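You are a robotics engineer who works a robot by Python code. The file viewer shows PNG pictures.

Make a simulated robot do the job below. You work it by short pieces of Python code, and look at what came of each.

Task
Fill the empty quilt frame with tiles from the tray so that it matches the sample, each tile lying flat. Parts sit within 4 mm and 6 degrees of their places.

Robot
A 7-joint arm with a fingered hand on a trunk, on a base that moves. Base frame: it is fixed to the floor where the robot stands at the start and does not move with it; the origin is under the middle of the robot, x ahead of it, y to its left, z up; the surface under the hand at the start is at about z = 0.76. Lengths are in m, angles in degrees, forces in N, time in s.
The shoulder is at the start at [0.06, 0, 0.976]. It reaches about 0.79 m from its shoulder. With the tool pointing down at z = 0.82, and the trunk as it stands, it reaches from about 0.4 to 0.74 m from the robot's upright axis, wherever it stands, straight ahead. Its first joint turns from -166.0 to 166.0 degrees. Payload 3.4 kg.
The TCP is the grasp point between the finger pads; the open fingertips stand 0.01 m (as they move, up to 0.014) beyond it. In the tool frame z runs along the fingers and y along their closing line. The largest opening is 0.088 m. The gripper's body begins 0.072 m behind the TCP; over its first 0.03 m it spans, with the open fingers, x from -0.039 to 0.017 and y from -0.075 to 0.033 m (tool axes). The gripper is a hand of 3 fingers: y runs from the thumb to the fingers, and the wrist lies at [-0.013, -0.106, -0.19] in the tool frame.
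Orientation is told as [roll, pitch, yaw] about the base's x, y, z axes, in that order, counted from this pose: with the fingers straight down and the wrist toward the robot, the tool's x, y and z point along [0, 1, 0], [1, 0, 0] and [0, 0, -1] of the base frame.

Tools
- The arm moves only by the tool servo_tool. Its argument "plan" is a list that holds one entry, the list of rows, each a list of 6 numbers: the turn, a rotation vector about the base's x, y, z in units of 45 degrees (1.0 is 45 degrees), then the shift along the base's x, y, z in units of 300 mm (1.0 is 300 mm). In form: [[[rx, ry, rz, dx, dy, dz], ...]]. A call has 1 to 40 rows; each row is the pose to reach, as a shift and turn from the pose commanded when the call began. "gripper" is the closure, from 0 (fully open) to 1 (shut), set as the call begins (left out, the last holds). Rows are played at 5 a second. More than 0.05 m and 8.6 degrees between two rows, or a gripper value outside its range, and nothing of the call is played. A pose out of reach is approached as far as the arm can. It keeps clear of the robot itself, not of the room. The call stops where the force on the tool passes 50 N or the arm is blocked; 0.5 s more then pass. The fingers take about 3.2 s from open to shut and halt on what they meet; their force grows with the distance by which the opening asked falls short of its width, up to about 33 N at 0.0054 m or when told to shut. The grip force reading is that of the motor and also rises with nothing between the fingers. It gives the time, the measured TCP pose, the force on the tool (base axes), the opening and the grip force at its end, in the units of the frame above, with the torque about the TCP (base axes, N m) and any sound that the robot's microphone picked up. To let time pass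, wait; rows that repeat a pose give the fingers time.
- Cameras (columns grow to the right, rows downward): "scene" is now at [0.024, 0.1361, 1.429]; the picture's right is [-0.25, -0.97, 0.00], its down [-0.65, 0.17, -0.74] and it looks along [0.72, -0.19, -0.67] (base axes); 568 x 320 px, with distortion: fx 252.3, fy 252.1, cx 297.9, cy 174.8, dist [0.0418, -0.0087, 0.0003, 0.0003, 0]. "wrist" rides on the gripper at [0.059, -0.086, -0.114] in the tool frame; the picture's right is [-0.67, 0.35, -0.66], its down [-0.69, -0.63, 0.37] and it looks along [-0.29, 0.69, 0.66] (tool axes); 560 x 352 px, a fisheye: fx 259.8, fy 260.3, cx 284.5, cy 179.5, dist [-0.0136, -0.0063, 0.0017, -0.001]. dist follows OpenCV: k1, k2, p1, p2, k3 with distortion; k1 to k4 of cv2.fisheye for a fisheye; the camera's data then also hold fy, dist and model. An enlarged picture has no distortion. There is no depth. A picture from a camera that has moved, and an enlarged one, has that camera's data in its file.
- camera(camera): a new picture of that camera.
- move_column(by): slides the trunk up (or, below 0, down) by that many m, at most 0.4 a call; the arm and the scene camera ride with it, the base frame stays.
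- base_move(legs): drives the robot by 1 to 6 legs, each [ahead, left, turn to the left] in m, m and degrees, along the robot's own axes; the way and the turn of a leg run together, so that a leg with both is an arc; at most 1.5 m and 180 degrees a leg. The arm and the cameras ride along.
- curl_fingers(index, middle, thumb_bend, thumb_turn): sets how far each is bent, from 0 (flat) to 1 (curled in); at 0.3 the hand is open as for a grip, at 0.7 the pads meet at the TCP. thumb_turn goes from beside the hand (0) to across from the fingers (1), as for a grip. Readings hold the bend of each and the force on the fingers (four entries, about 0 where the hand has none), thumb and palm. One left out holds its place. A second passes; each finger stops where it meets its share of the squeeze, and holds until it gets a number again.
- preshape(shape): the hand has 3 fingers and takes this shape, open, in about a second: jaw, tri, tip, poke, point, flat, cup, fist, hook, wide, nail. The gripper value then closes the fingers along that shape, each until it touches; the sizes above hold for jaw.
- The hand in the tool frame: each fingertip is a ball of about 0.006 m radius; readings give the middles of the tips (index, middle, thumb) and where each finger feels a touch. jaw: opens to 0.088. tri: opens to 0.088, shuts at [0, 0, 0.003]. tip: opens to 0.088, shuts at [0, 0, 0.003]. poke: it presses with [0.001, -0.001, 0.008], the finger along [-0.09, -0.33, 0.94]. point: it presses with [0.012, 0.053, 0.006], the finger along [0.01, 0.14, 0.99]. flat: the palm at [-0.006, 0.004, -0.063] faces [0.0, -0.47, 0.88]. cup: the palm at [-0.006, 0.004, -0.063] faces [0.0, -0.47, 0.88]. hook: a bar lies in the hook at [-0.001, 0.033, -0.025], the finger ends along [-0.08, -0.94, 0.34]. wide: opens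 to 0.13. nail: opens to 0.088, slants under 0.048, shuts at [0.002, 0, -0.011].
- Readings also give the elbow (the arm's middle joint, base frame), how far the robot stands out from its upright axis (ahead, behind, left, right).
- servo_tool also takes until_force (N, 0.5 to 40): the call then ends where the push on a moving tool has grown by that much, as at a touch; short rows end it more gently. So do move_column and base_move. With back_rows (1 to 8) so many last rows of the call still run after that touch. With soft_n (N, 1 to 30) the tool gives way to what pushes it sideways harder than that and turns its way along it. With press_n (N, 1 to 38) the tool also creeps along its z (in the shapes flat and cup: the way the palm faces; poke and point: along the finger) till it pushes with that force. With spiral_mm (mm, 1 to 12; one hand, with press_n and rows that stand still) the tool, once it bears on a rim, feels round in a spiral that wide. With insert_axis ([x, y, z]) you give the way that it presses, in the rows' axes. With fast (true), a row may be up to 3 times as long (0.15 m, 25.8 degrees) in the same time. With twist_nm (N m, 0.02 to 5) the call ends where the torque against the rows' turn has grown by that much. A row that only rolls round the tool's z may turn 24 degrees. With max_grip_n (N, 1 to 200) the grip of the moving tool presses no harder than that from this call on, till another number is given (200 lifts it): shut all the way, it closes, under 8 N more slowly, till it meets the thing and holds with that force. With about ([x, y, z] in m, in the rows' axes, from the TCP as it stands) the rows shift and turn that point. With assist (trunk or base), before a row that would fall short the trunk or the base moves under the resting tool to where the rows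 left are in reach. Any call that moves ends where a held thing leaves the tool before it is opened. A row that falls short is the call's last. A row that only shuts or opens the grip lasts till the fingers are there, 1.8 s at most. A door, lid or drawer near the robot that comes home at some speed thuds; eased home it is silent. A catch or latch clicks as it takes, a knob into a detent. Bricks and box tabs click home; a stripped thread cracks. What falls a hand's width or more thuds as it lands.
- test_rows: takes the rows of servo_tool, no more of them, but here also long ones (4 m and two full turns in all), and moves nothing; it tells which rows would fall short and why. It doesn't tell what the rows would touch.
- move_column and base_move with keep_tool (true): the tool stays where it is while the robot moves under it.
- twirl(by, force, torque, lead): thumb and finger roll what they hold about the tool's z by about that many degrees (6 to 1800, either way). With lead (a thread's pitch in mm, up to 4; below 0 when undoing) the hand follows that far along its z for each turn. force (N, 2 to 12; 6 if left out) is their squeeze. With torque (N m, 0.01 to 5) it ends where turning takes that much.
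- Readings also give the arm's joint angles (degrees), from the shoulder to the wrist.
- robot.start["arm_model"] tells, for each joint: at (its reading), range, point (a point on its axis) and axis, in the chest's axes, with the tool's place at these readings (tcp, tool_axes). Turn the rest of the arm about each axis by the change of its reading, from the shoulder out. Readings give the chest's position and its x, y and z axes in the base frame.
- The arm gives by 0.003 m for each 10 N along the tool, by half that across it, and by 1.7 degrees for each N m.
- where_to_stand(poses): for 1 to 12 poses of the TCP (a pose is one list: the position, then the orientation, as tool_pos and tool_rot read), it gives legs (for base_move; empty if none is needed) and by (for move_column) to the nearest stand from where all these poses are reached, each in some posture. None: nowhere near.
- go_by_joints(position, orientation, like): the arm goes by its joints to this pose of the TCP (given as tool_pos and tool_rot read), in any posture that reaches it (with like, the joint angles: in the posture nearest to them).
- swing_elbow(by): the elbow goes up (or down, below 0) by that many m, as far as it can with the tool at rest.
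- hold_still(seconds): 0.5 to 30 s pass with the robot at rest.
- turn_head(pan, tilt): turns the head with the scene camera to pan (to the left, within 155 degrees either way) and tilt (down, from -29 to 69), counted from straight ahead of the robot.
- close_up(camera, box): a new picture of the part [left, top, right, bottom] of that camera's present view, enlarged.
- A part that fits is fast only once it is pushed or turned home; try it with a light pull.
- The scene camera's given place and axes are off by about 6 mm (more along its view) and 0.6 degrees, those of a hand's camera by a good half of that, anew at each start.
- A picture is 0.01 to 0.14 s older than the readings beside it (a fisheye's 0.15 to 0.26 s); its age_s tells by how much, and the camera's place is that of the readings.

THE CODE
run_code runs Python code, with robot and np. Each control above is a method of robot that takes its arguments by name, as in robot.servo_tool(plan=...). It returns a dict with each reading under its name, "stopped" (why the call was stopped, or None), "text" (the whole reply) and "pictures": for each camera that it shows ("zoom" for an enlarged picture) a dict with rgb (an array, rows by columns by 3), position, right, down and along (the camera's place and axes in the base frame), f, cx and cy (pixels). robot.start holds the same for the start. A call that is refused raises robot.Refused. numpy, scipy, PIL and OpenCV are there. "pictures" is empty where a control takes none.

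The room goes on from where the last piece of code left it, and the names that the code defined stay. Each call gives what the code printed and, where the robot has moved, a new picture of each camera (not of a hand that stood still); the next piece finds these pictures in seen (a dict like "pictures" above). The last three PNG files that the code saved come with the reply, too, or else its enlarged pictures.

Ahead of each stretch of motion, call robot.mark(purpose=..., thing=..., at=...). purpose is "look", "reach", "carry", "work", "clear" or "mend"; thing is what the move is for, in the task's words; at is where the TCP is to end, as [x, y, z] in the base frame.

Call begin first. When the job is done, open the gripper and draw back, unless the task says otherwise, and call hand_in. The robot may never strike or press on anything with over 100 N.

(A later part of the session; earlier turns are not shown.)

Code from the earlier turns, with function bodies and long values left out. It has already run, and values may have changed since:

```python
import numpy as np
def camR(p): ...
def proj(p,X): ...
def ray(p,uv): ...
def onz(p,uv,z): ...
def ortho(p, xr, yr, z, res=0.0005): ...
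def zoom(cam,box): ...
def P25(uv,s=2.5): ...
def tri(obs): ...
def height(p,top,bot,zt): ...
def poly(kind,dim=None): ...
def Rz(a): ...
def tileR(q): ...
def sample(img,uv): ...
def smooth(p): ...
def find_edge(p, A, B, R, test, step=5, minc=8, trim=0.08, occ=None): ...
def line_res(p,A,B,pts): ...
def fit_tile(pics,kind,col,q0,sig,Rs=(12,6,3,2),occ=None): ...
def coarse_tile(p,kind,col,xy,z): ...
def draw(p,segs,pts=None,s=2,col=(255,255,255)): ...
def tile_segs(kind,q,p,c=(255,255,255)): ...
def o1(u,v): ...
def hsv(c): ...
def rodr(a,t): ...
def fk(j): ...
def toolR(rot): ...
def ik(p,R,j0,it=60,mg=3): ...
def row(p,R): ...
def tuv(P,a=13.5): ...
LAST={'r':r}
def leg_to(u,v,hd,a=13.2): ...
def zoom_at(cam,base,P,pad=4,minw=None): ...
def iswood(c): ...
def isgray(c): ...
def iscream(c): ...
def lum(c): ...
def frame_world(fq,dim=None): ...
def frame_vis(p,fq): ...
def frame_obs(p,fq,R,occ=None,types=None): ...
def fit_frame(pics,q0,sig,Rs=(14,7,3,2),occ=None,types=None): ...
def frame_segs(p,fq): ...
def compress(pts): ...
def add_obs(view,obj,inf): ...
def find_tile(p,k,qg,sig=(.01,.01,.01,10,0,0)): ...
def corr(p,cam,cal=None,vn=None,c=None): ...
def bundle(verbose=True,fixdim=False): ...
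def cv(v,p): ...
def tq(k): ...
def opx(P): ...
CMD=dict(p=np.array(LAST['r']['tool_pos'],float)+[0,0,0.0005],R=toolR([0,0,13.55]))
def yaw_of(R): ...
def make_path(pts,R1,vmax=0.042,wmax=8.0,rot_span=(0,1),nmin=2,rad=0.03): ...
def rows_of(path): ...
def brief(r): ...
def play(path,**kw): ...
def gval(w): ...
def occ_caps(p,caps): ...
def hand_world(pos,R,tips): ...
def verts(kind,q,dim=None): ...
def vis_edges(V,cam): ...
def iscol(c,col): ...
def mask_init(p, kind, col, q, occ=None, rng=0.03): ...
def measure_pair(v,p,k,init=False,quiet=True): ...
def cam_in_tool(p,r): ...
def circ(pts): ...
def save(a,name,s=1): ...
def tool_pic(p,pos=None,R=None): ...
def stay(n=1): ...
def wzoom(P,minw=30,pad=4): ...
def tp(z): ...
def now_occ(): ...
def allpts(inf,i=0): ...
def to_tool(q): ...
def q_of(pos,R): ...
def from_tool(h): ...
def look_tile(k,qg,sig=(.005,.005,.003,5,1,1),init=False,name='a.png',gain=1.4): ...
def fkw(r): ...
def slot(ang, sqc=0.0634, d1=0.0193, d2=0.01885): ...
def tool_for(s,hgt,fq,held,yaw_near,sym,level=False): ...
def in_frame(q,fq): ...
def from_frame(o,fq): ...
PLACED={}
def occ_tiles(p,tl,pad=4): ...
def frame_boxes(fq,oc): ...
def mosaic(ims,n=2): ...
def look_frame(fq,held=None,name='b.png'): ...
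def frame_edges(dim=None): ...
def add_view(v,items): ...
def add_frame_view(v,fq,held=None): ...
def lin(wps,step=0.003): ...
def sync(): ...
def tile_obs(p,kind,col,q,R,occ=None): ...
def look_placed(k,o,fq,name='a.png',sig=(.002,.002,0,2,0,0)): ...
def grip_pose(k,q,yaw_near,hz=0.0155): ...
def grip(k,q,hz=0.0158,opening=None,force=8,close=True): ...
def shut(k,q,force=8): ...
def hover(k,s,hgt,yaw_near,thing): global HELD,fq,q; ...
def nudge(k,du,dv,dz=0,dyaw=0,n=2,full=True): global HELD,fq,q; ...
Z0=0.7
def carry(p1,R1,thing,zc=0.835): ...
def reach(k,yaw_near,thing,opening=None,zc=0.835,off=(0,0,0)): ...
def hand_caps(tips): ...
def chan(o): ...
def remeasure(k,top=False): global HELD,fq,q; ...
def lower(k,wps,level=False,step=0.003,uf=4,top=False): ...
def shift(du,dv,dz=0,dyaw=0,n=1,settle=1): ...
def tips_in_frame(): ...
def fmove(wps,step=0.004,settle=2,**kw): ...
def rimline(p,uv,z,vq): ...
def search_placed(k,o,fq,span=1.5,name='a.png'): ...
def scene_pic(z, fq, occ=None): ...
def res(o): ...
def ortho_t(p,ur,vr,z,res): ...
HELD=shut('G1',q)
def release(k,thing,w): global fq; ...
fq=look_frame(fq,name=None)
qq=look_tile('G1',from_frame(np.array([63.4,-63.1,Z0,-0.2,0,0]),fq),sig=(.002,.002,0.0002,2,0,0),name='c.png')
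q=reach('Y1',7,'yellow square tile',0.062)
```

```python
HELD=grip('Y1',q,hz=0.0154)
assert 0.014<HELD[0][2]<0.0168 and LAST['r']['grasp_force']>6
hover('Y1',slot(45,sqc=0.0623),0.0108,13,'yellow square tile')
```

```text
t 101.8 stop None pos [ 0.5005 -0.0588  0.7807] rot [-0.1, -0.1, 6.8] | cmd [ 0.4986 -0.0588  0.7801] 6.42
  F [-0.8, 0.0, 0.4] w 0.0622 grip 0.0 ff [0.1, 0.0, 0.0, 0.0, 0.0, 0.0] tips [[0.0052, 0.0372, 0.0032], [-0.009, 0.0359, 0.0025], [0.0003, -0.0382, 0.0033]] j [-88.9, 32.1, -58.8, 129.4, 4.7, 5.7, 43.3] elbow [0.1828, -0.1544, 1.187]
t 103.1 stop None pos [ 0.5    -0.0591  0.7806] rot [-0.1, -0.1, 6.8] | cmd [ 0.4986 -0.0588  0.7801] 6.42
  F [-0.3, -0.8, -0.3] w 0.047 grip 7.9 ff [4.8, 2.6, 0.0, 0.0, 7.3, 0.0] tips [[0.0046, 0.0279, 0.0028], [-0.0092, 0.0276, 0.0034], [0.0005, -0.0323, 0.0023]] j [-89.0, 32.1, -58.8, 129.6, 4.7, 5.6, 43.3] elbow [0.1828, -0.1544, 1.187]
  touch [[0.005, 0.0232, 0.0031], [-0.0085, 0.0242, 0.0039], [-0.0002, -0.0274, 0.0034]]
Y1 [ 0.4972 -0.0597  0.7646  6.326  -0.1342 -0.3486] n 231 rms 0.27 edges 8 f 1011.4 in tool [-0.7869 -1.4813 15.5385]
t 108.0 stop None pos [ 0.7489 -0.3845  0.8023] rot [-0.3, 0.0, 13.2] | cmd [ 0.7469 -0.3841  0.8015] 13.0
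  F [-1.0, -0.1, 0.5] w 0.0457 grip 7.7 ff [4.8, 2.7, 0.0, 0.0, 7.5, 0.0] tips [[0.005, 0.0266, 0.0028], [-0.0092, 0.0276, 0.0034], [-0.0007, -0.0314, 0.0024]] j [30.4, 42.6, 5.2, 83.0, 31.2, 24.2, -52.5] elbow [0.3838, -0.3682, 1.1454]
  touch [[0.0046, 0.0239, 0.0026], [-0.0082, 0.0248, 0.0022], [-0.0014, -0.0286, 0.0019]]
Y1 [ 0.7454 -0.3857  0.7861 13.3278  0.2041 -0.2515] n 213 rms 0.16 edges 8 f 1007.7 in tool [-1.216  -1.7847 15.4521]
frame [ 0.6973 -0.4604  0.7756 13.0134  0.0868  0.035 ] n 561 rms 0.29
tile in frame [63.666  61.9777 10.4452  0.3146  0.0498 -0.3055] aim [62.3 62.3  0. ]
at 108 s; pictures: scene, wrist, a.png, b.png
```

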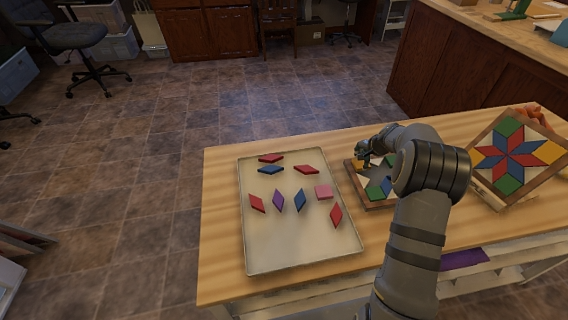

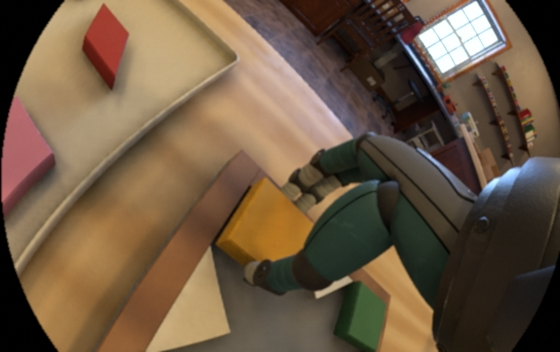

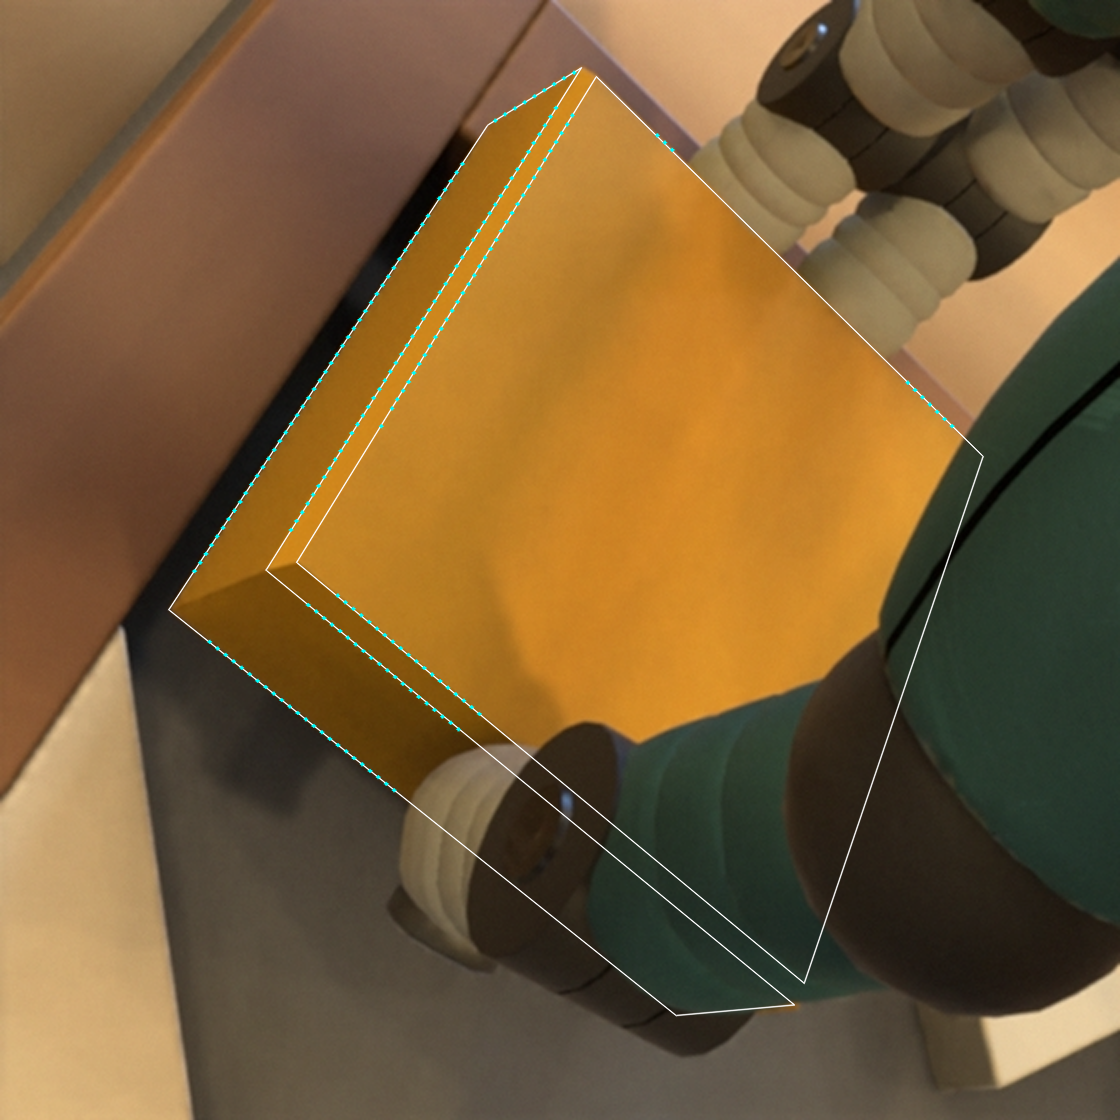

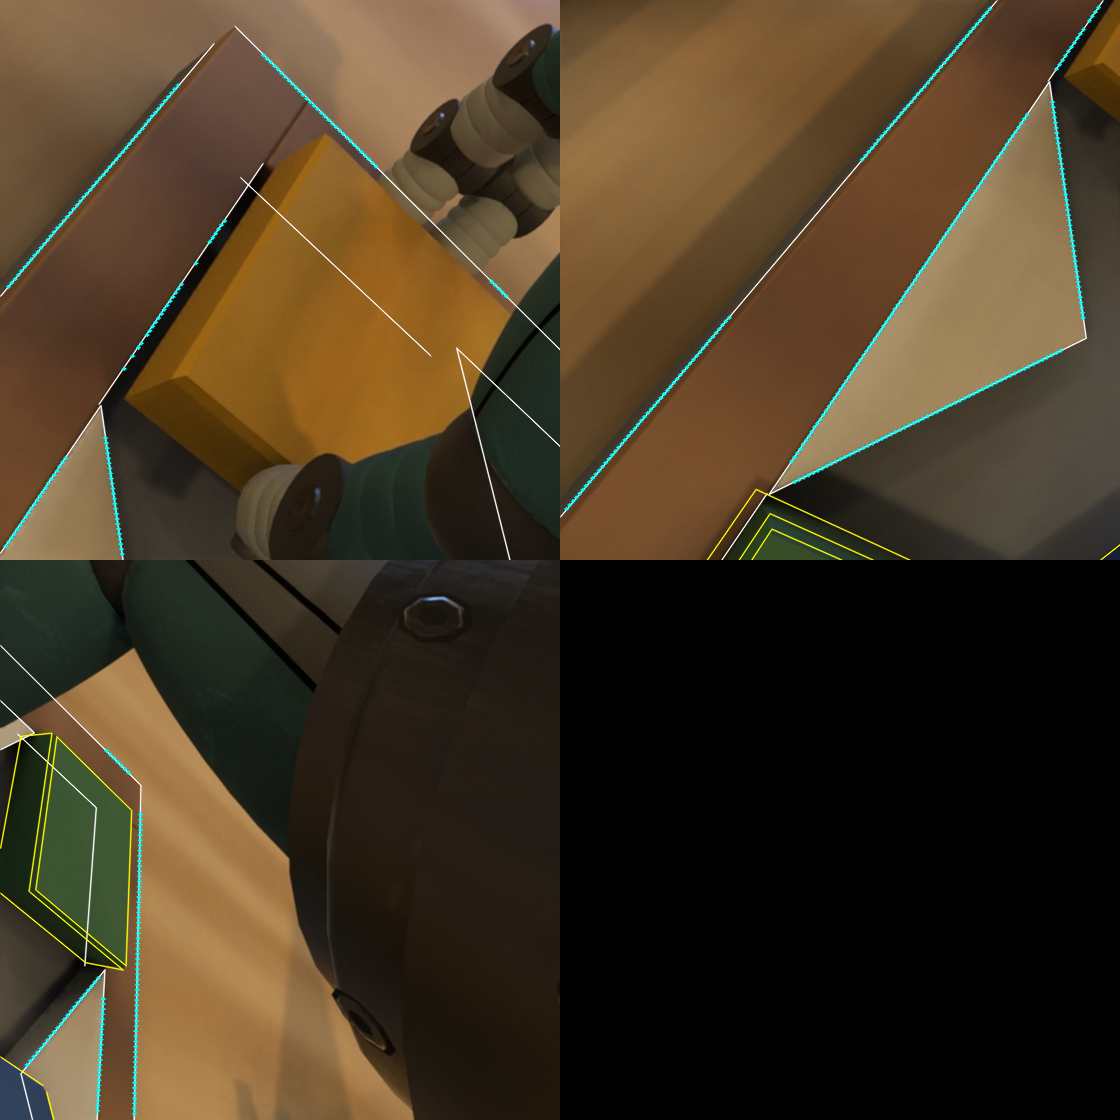

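```python
o=lower('Y1',[(np.array([0.0627,0.0625,0]),0.0088)])
if abs(abs(o[0])-abs(o[1]))<1.0 and max(abs(o[:2]))<63.3:
    o=lower('Y1',[(slot(45,sqc=0.0626),0.0055),(slot(45,sqc=0.0629),0.004),(np.array([0.0633,0.0635,0]),0.0032)])
```

```text
t 108.8 stop None pos [ 0.7477 -0.3848  0.7999] rot [-0.3, 0.0, 13.2] | cmd [ 0.7458 -0.3838  0.7999] 12.68
  F [1.1, 0.0, -0.1] w 0.0457 grip 8.7 ff [4.8, 2.7, 0.1, 0.0, 7.5, 0.1] tips [[0.005, 0.0266, 0.0028], [-0.0092, 0.0276, 0.0034], [-0.0007, -0.0314, 0.0024]] j [30.7, 42.6, 5.5, 83.5, 31.4, 23.7, -52.9] elbow [0.3834, -0.37, 1.146]
  touch [[0.0048, 0.0239, 0.0032], [-0.0084, 0.0238, 0.0032], [-0.0008, -0.0284, 0.0012]] mean F [0.14, -0.18, -0.28]
frame [ 0.6972 -0.4597  0.7764 12.7258  0.0775  0.0336] n 530 rms 0.32
tile in frame [62.3942 62.1824  8.0149  0.3048  0.0886 -0.334 ]  n 211 rms 0.16 in tool [-1.2097 -1.806  15.4109]
t 110.0 stop None pos [ 0.7482 -0.3843  0.7974] rot [-0.3, 0.0, 13.1] | cmd [ 0.7464 -0.3823  0.7951] 12.38
  F [0.5, -2.8, 1.1] w 0.0456 grip 7.9 ff [5.3, 2.8, 0.0, 0.0, 8.0, 0.1] tips [[0.005, 0.0266, 0.0028], [-0.0095, 0.028, 0.0024], [0.0001, -0.032, 0.0024]] j [30.8, 43.1, 5.8, 83.5, 31.5, 23.1, -53.1] elbow [0.3838, -0.3718, 1.146]
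  touch [[0.0045, 0.0241, 0.0031], [-0.0092, 0.024, 0.0037], [-0.0003, -0.0287, 0.0017]] mean F [0.67, -2.59, 1.5]
frame [ 0.6974 -0.4585  0.7753 12.4555  0.0994  0.0067] n 529 rms 0.28
tile in frame [62.6298 63.1805  4.4394 -0.1092  4.9208 -0.1497]  n 177 rms 0.30 in tool [-0.6743 -1.7364 15.2431]
at 110 s; pictures: scene, wrist, a.png
```

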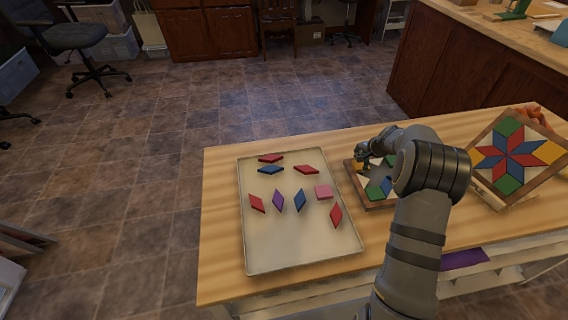

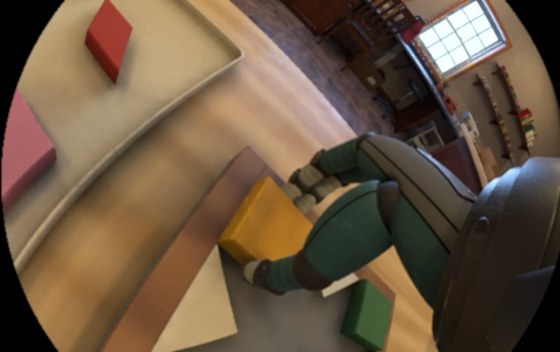

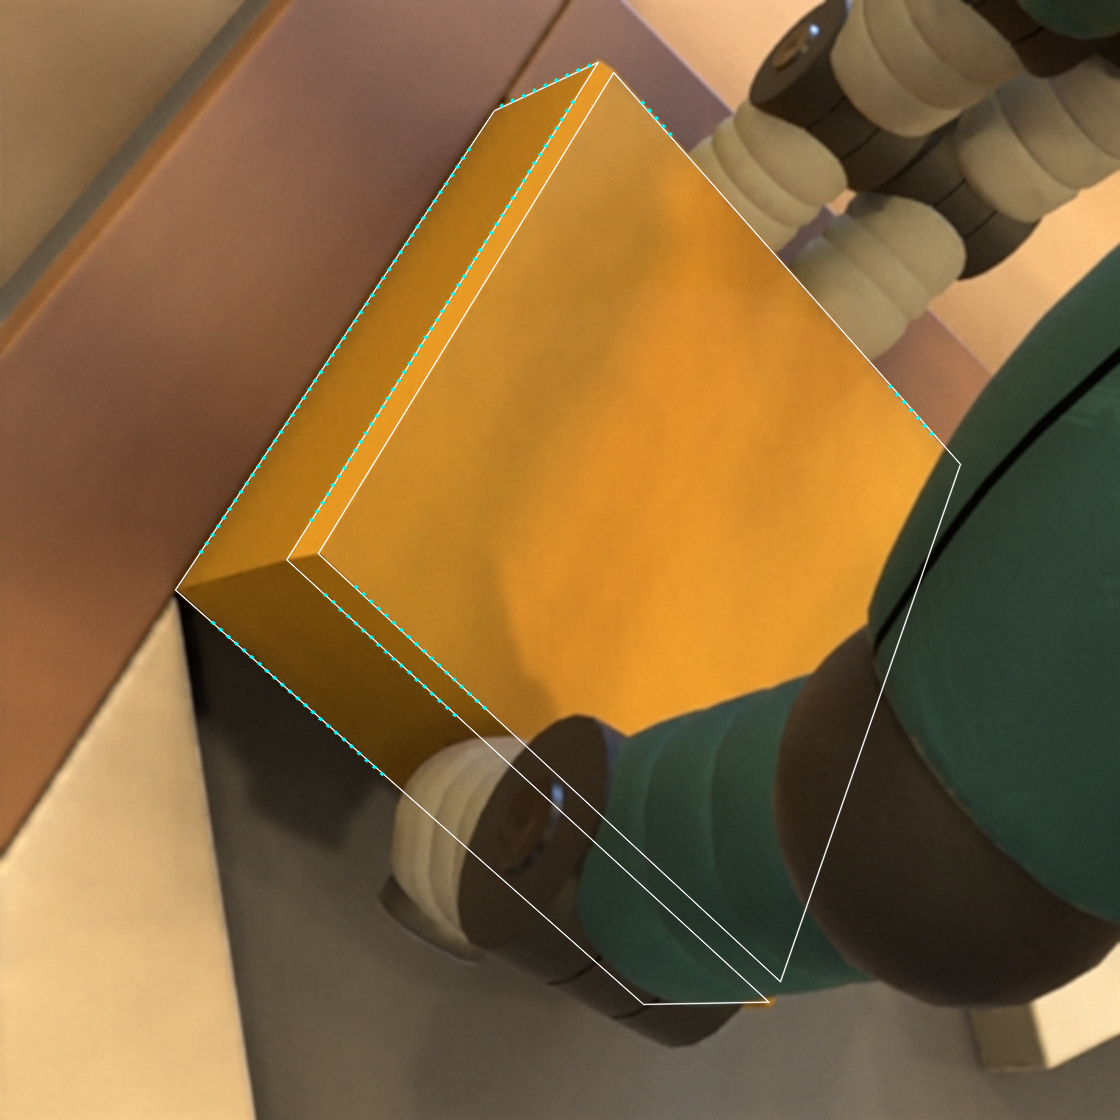

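```python
robot.mark(purpose='mend',thing='yellow square tile',at=(CMD['p']+tileR(fq)@[0.0003,-0.0012,0]).tolist())
r=shift(0.3,-1.2,0,0,settle=3); print(r.get('mean force'))
HELD=(np.array([-0.0012,-0.0018,0.0154]),CMD['R'].T@tileR(from_frame(np.array([0,0,0,0,1.5,-0.2]),fq)))
o=remeasure('Y1')
```

```text
t 111.1 stop None pos [ 0.7502 -0.3839  0.7958] rot [-0.1, 0.1, 12.7] | cmd [ 0.747  -0.3834  0.7951] 12.38
  F [1.1, -0.7, 0.2] w 0.0456 grip 8.4 ff [5.3, 2.6, 0.0, 0.0, 7.8, 0.1] tips [[0.005, 0.0266, 0.0028], [-0.0095, 0.028, 0.0024], [0.0001, -0.032, 0.0024]] j [30.6, 43.3, 5.6, 83.3, 31.5, 23.1, -52.8] elbow [0.3836, -0.3695, 1.1447]
[0.18, -1.08, 0.97]
frame [ 0.6975 -0.4602  0.7767 12.8476  0.0012 -0.0308] n 520 rms 0.29
tile in frame [63.2908 62.5862  3.1664 -0.1924  1.4957 -0.3451]  n 123 rms 0.49 in tool [-1.265  -1.9849 15.2124]
at 111 s; pictures: scene, wrist, a.png
```

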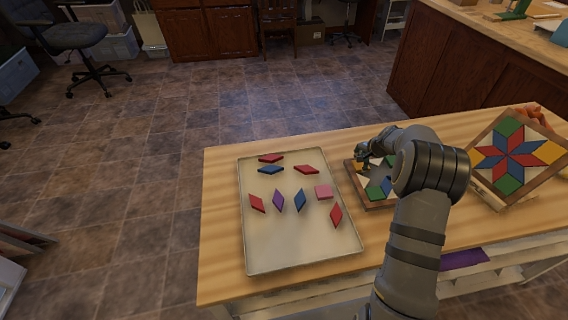

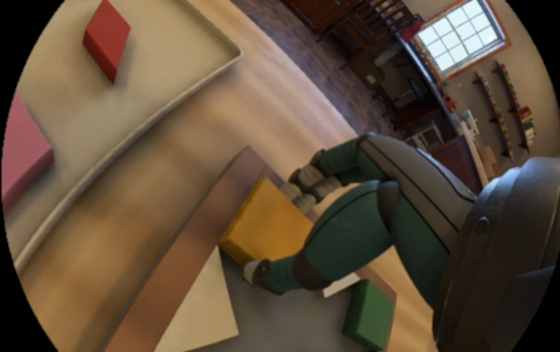

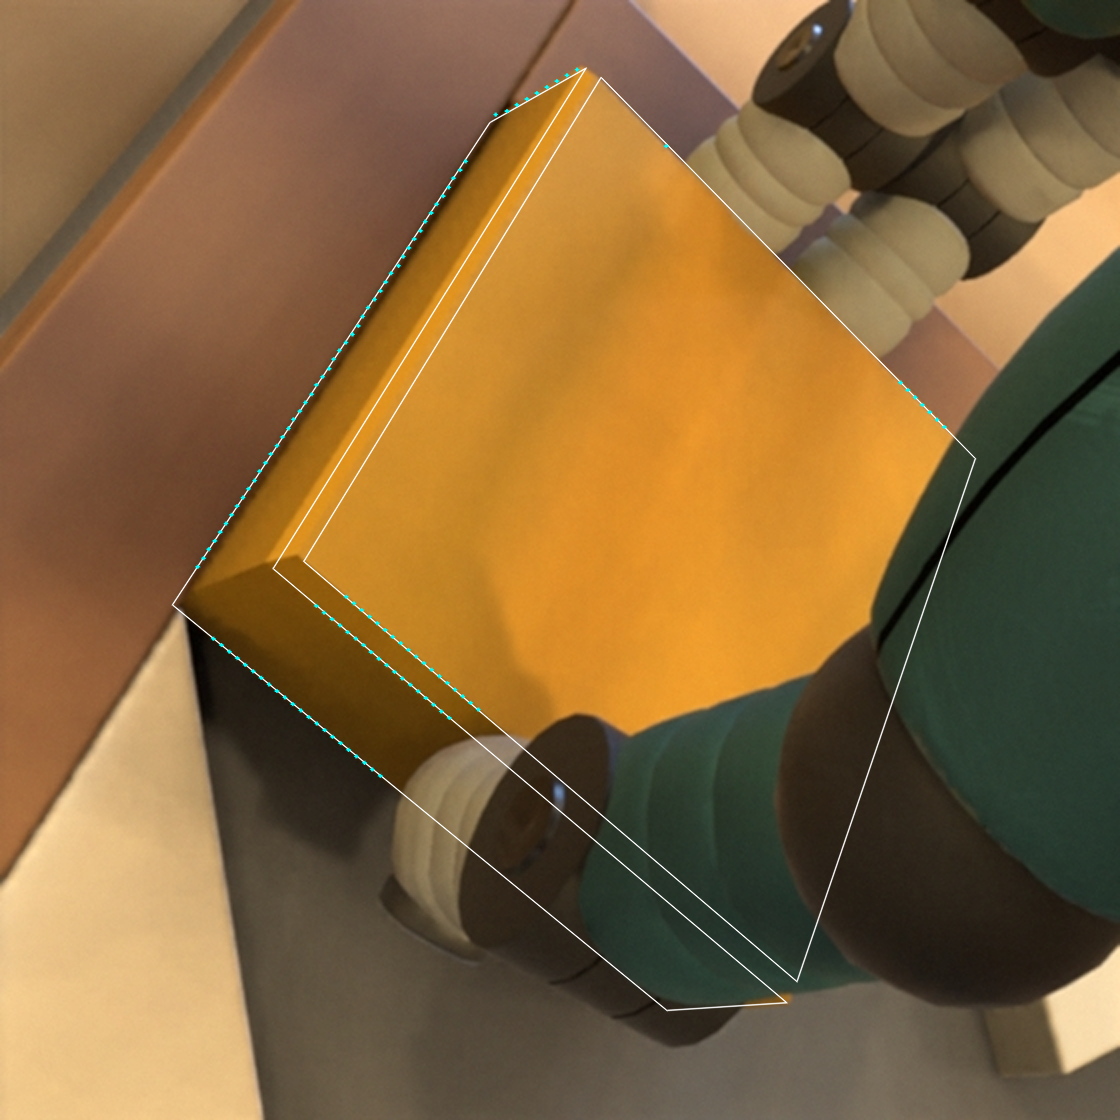

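```python
release('Y1','yellow square tile',0.056)
qq=look_tile('Y1',from_frame(np.array([63.0,63.1,Z0,0,0,0]),fq),sig=(.002,.002,0.0002,2,0,0),name=None); print(in_frame(qq,fq))
```

```text
t 112.2 stop None pos [ 0.7502 -0.384   0.7961] rot [-0.1, 0.0, 12.7] | cmd [ 0.747  -0.3834  0.7951] 12.38
  F [0.1, -0.5, -0.1] w 0.0556 grip 0.1 ff [0.0, 0.1, 0.1, 0.0, 0.1, 0.0] tips [[0.005, 0.0325, 0.0029], [-0.0098, 0.0334, 0.004], [0.0005, -0.0356, 0.0021]] j [30.6, 43.3, 5.6, 83.4, 31.5, 23.1, -52.8] elbow [0.3836, -0.3695, 1.1447]
frame [ 0.6978 -0.4597  0.7763 12.7807  0.0231 -0.0406] n 523 rms 0.3
Y1 lies at [62.4854 61.5497  0.7006 -0.2347  0.      0.    ]  n 135 rms 0.37 edges 4
Y1 lies at [62.3311 61.6727  0.9449 -0.3654  0.0402 -0.0436] n 138 rms 0.11 edges 4
[[97.4226 68.308  15.8329]
 [98.2173 53.5018 14.7358]
 [29.2932 64.2889 16.6871]]
Y1 [ 0.745  -0.3857  0.7772 12.5024  0.0231 -0.0406] n 209 rms 0.57 edges 6 f 1012.4 in tool [-1.8678 -2.4273 17.9098]
[62.436  61.6832  0.8521 -0.2783  0.      0.    ]
at 112 s; pictures: scene, wrist, a.png
```

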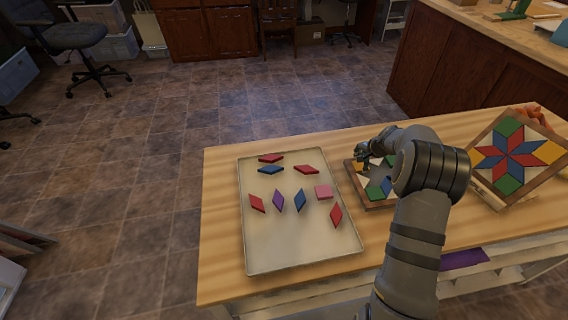

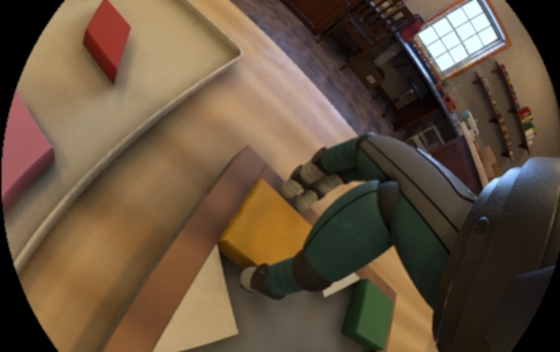

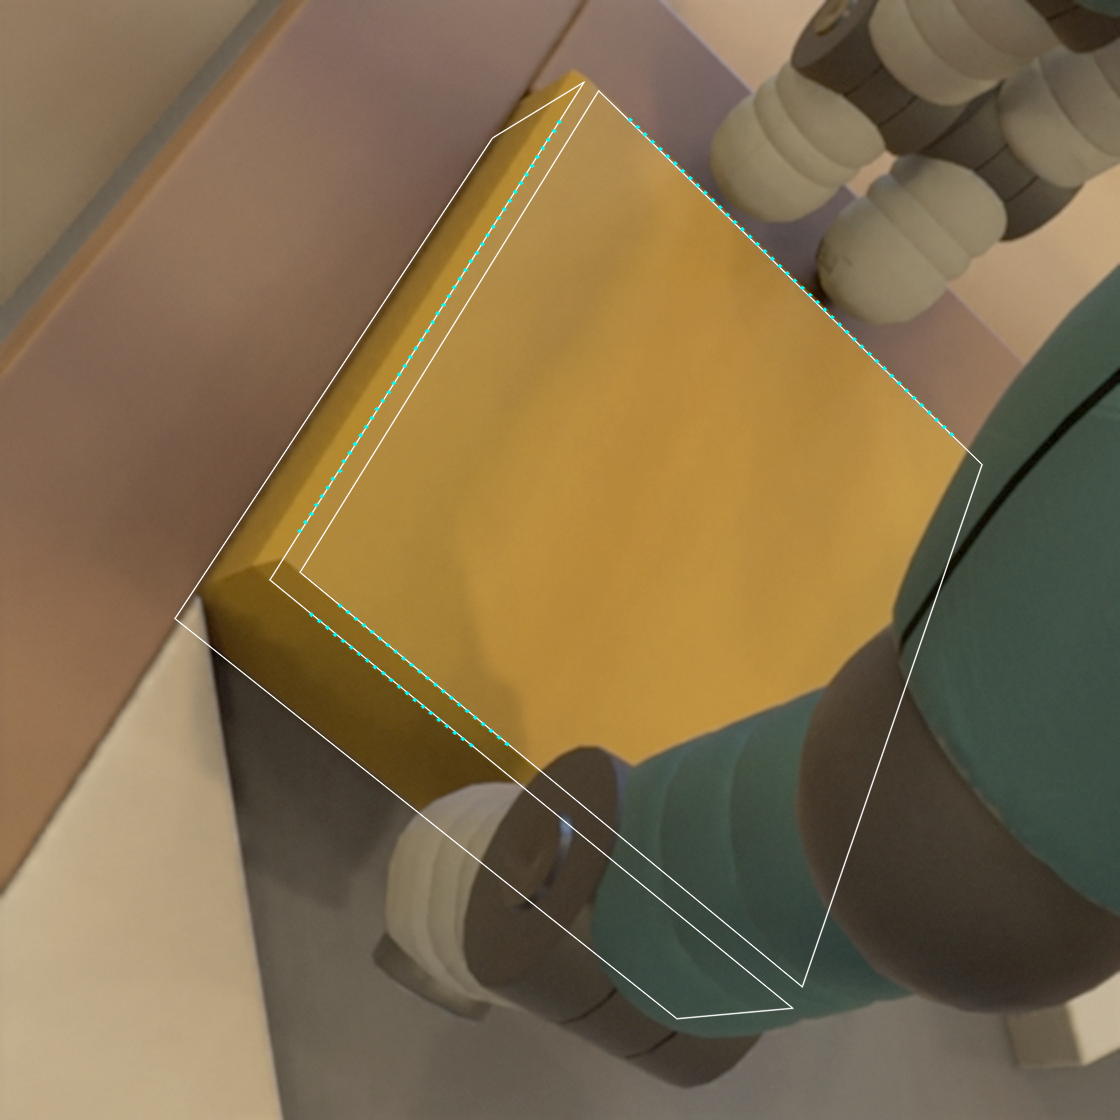

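```python
PLACED['Y1']=np.array([62.45,63.1,Z0,-0.25,0,0])
FQ=np.array([0.6982,-0.4600,0.7757,12.9,0,0])
q=reach('B1',-15,'blue diamond tile')
```

```text
t 116.3 stop None pos [ 0.7331 -0.0751  0.8042] rot [-0.1, 0.1, -14.3] | cmd [ 0.7325 -0.0741  0.8035] -14.78
  F [-0.6, 0.3, 0.2] w 0.0556 grip 0.2 ff [0.1, 0.0, 0.0, 0.1, 0.1, 0.1] tips [[0.005, 0.0325, 0.0029], [-0.0098, 0.0334, 0.004], [0.0001, -0.0353, 0.0016]] j [-42.1, 58.5, -45.0, 70.1, 16.0, 35.3, 40.1] elbow [0.3413, -0.1337, 1.0904]
B1 [ 0.7325 -0.0711  0.7641 97.4748  0.0778 -0.1407] n 206 rms 0.14 edges 7 f 947.9 in tool [ 2.8934 -0.728  39.4192]
at 116 s; pictures: scene, wrist, a.png
```

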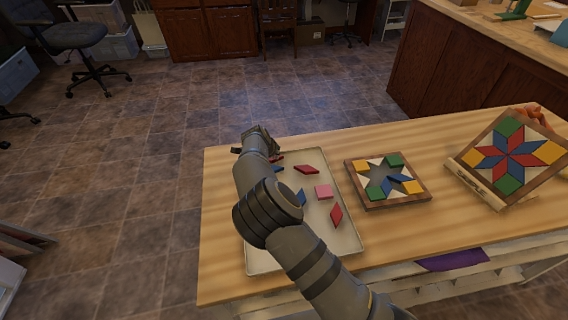

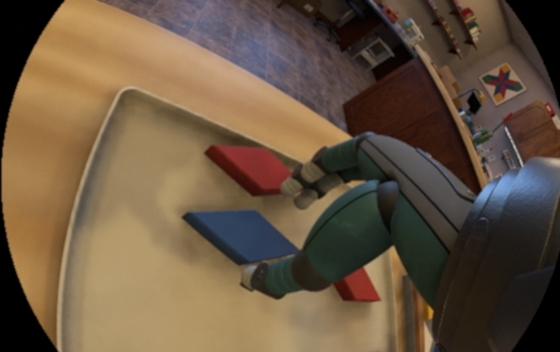

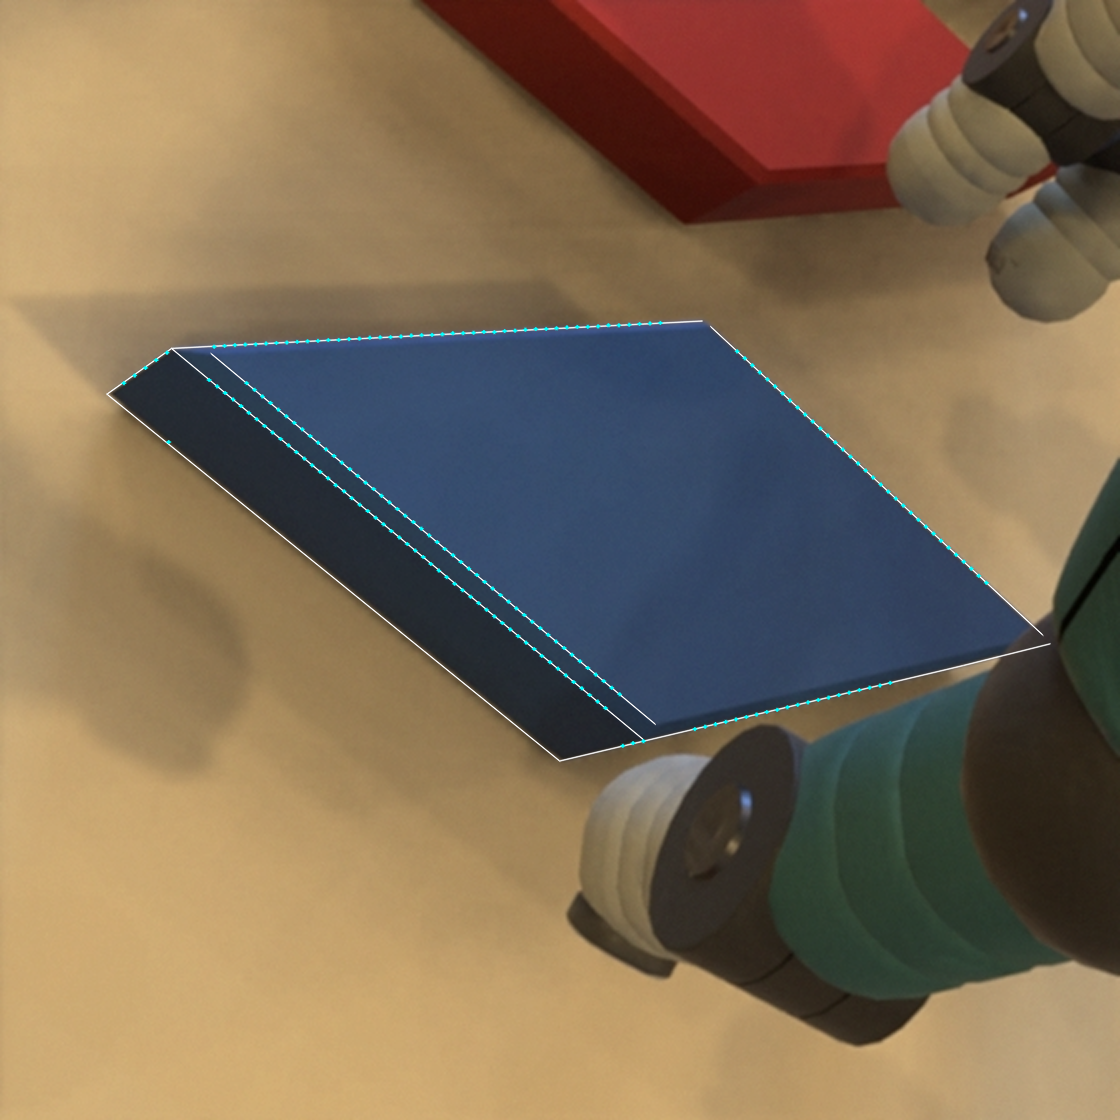

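```python
HELD=grip('B1',q,hz=0.0156,opening=0.044)
assert 0.014<HELD[0][2]<0.0168 and LAST['r']['grasp_force']>6
hover('B1',slot(67.5,d1=0.0175,d2=0.0177),0.0185,-32,'blue diamond tile'); print(chan(in_frame(q,fq)))
```

```text
t 117.5 stop None pos [ 0.7314 -0.0734  0.7809] rot [-0.2, 0.1, -14.8] | cmd [ 0.7318 -0.0738  0.7797] -15.03
  F [0.2, 1.3, -0.4] w 0.0429 grip 0.0 ff [0.1, 0.0, 0.0, 0.1, 0.1, 0.0] tips [[0.0048, 0.0275, 0.0029], [-0.0101, 0.027, 0.004], [-0.0001, -0.0282, 0.0021]] j [-42.0, 61.3, -44.5, 69.8, 16.4, 33.5, 41.8] elbow [0.3423, -0.1278, 1.0785]
t 118.7 stop None pos [ 0.7313 -0.0733  0.781 ] rot [-0.2, 0.1, -14.8] | cmd [ 0.7318 -0.0738  0.7797] -15.03
  F [0.0, -0.9, 0.8] w 0.0309 grip 8.4 ff [4.2, 2.9, 0.0, 0.0, 7.1, 0.0] tips [[0.0055, 0.0208, 0.0037], [-0.0106, 0.0207, 0.002], [-0.0003, -0.0231, 0.0025]] j [-42.0, 61.3, -44.5, 69.8, 16.4, 33.5, 41.8] elbow [0.3423, -0.1278, 1.0785]
  touch [[0.0055, 0.0168, 0.0026], [-0.0104, 0.0177, 0.0026], [0.0, -0.0186, 0.0023]]
B1 [ 0.7317 -0.0709  0.7637 95.7803  0.0226 -0.5645] n 174 rms 0.17 edges 6 f 910.5 in tool [ 2.7834 -0.8995 15.9662]
t 122.8 stop None pos [ 0.7075 -0.4183  0.8114] rot [0.0, 0.2, -29.9] | cmd [ 0.7051 -0.4175  0.8102] -30.41
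  F [0.2, 0.5, 0.4] w 0.0301 grip 8.3 ff [4.2, 3.6, 0.1, 0.1, 7.8, 0.1] tips [[0.0055, 0.0208, 0.0037], [-0.0097, 0.0208, 0.0045], [-0.0006, -0.0228, 0.0025]] j [-5.6, 37.4, -35.1, 98.1, 18.3, 16.2, 10.1] elbow [0.3651, -0.273, 1.1649]
  touch [[0.0049, 0.0166, 0.0023], [-0.0088, 0.0162, 0.0039], [-0.0015, -0.0188, 0.0037]]
B1 [ 0.7056 -0.4147  0.794  82.2112  0.8657 -0.4845] n 190 rms 0.2 edges 6 f 909.1 in tool [ 2.6686 -0.9919 16.1678]
frame [ 0.6985 -0.4598  0.7746 12.6607 -0.2382 -0.2547] n 788 rms 0.32
tile in frame [16.9483 42.3195 19.5196 69.5476  1.0267 -0.4662] aim [17.5    42.5316 67.5   ]
d1 16.95 d2 17.94 yaw err 2.05
at 123 s; pictures: scene, wrist, a.png, b.png
```

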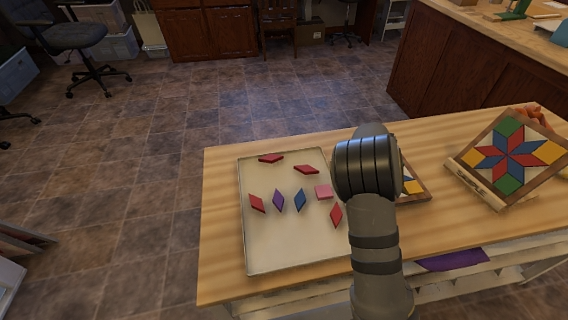

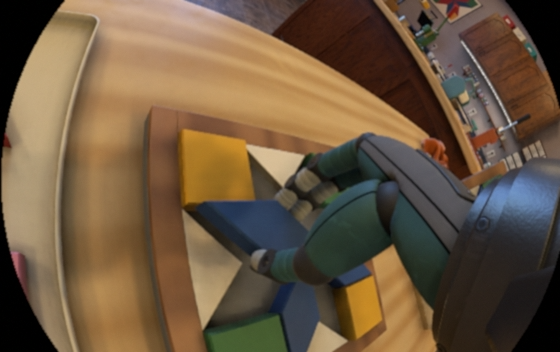

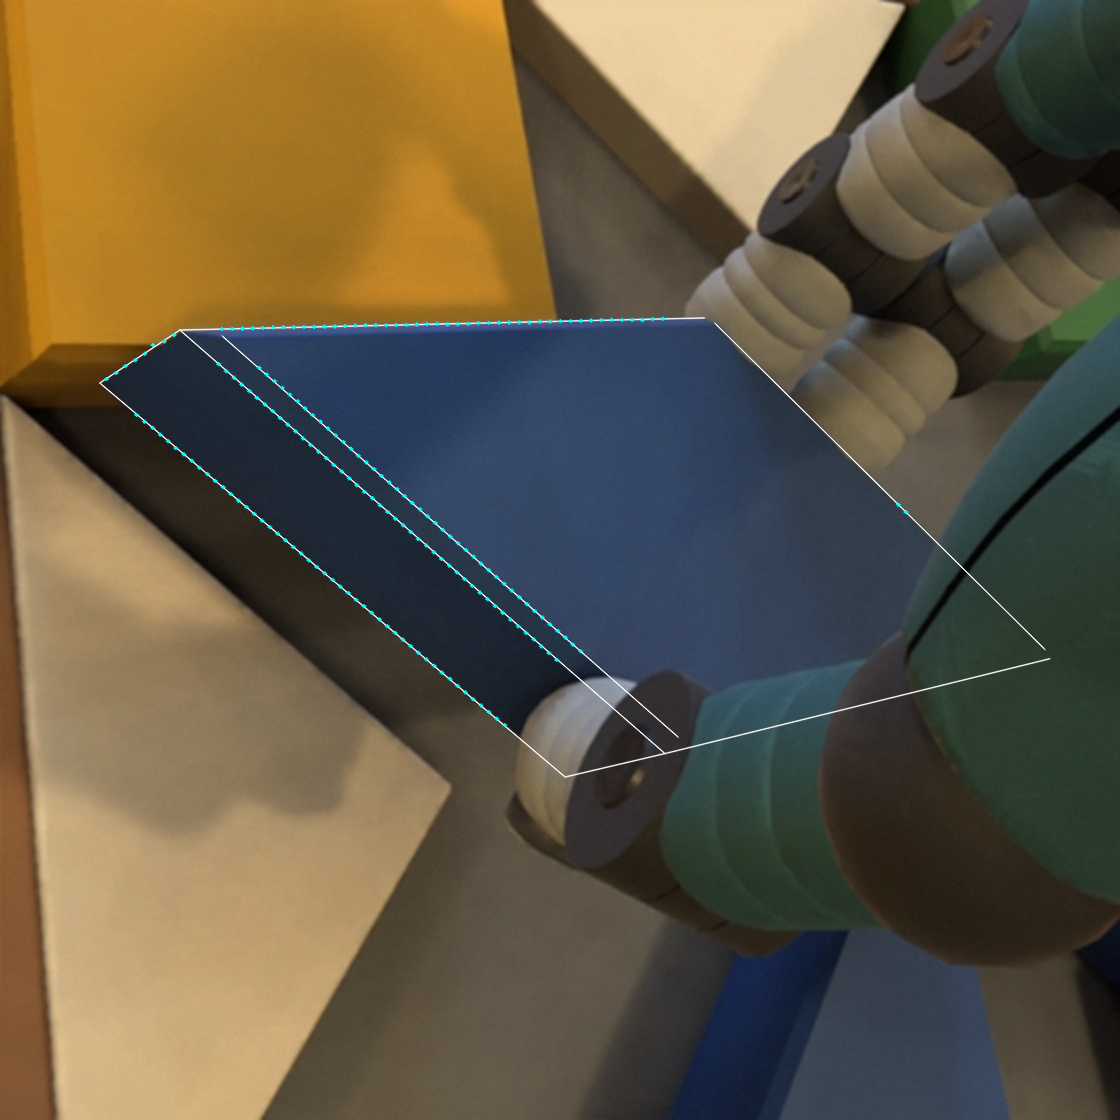

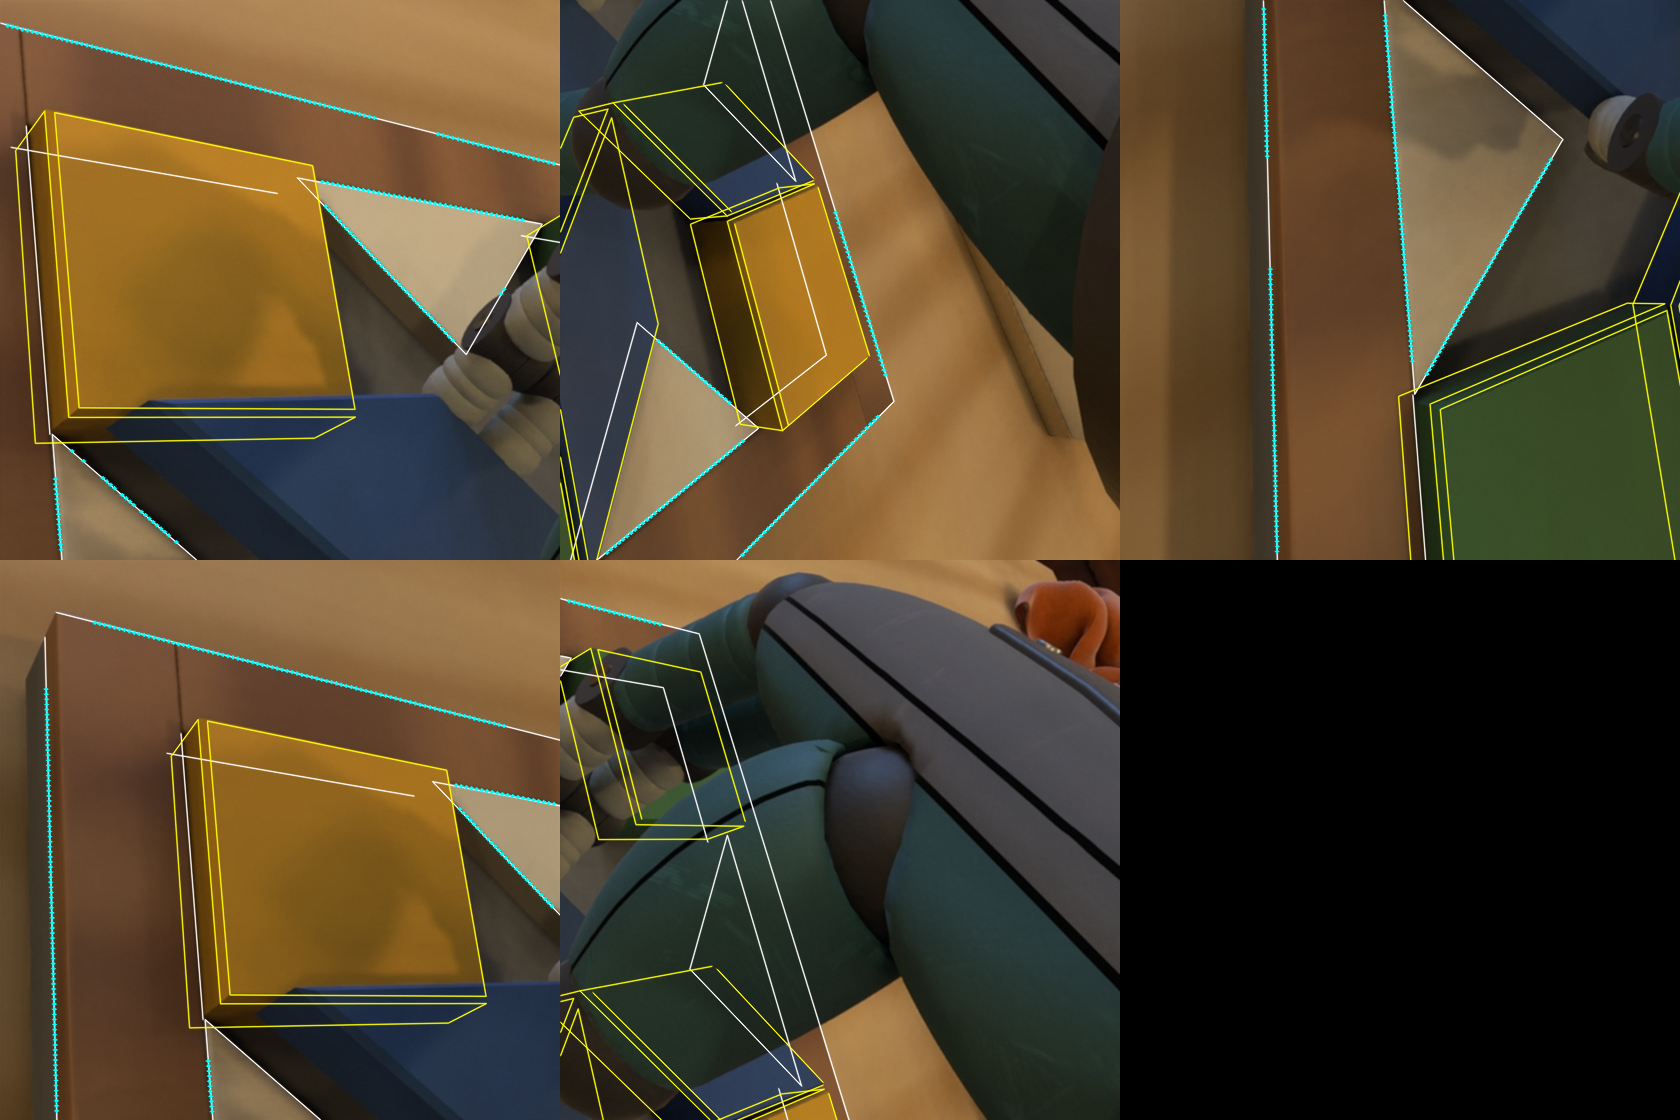

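```python
def iscol(c,col):
    H,S,V=hsv(c)
    if col=='red': return ((H>330)|(H<12))&(S>0.42)
    if col=='blue': return (H>165)&(H<255)&((S>0.2)|((V<0.13)&(S>0.08)))
    if col=='green': return (H>60)&(H<170)&(S>0.22)
    if col=='yellow': return (H>28)&(H<50)&(S>0.66)
    if col=='pink': return ((H>330)|(H<13))&(S>0.3)
    if col=='purple': return (H>260)&(H<335)&(S>0.25)
s=slot(67.5,d1=0.0177,d2=0.0179)
o=lower('B1',[(s,0.017),(s,0.0045),(slot(67.5,d1=0.0185,d2=0.0187),0.0043)],level=True,top=True)
```

```text
t 125.6 stop None pos [ 0.7081 -0.415   0.7964] rot [-0.9, -0.2, -32.1] | cmd [ 0.7061 -0.4143  0.795 ] -32.46
  F [-0.4, -1.3, 0.8] w 0.0301 grip 7.6 ff [4.2, 3.6, 0.0, 0.1, 7.7, 0.0] tips [[0.0055, 0.0208, 0.0037], [-0.0097, 0.0208, 0.0045], [-0.0002, -0.0243, 0.0035]] j [-8.7, 41.1, -37.6, 97.8, 18.6, 14.9, 14.3] elbow [0.3726, -0.259, 1.1534]
  touch [[0.0045, 0.0178, 0.0032], [-0.0091, 0.0174, 0.0037], [0.0004, -0.0191, 0.0031]] mean F [-0.14, -0.87, -0.22]
frame [ 0.698  -0.4594  0.7755 12.6365 -0.4233 -0.0076] n 734 rms 0.34
tile in frame [19.7822 45.5452  3.7171 66.4998  0.2773 -0.8716] d1 19.78 d2 18.22 yaw err -1.00 n 139 rms 0.14 in tool [ 4.1016 -1.0384 16.0671]
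at 126 s; pictures: scene, wrist, a.png
```

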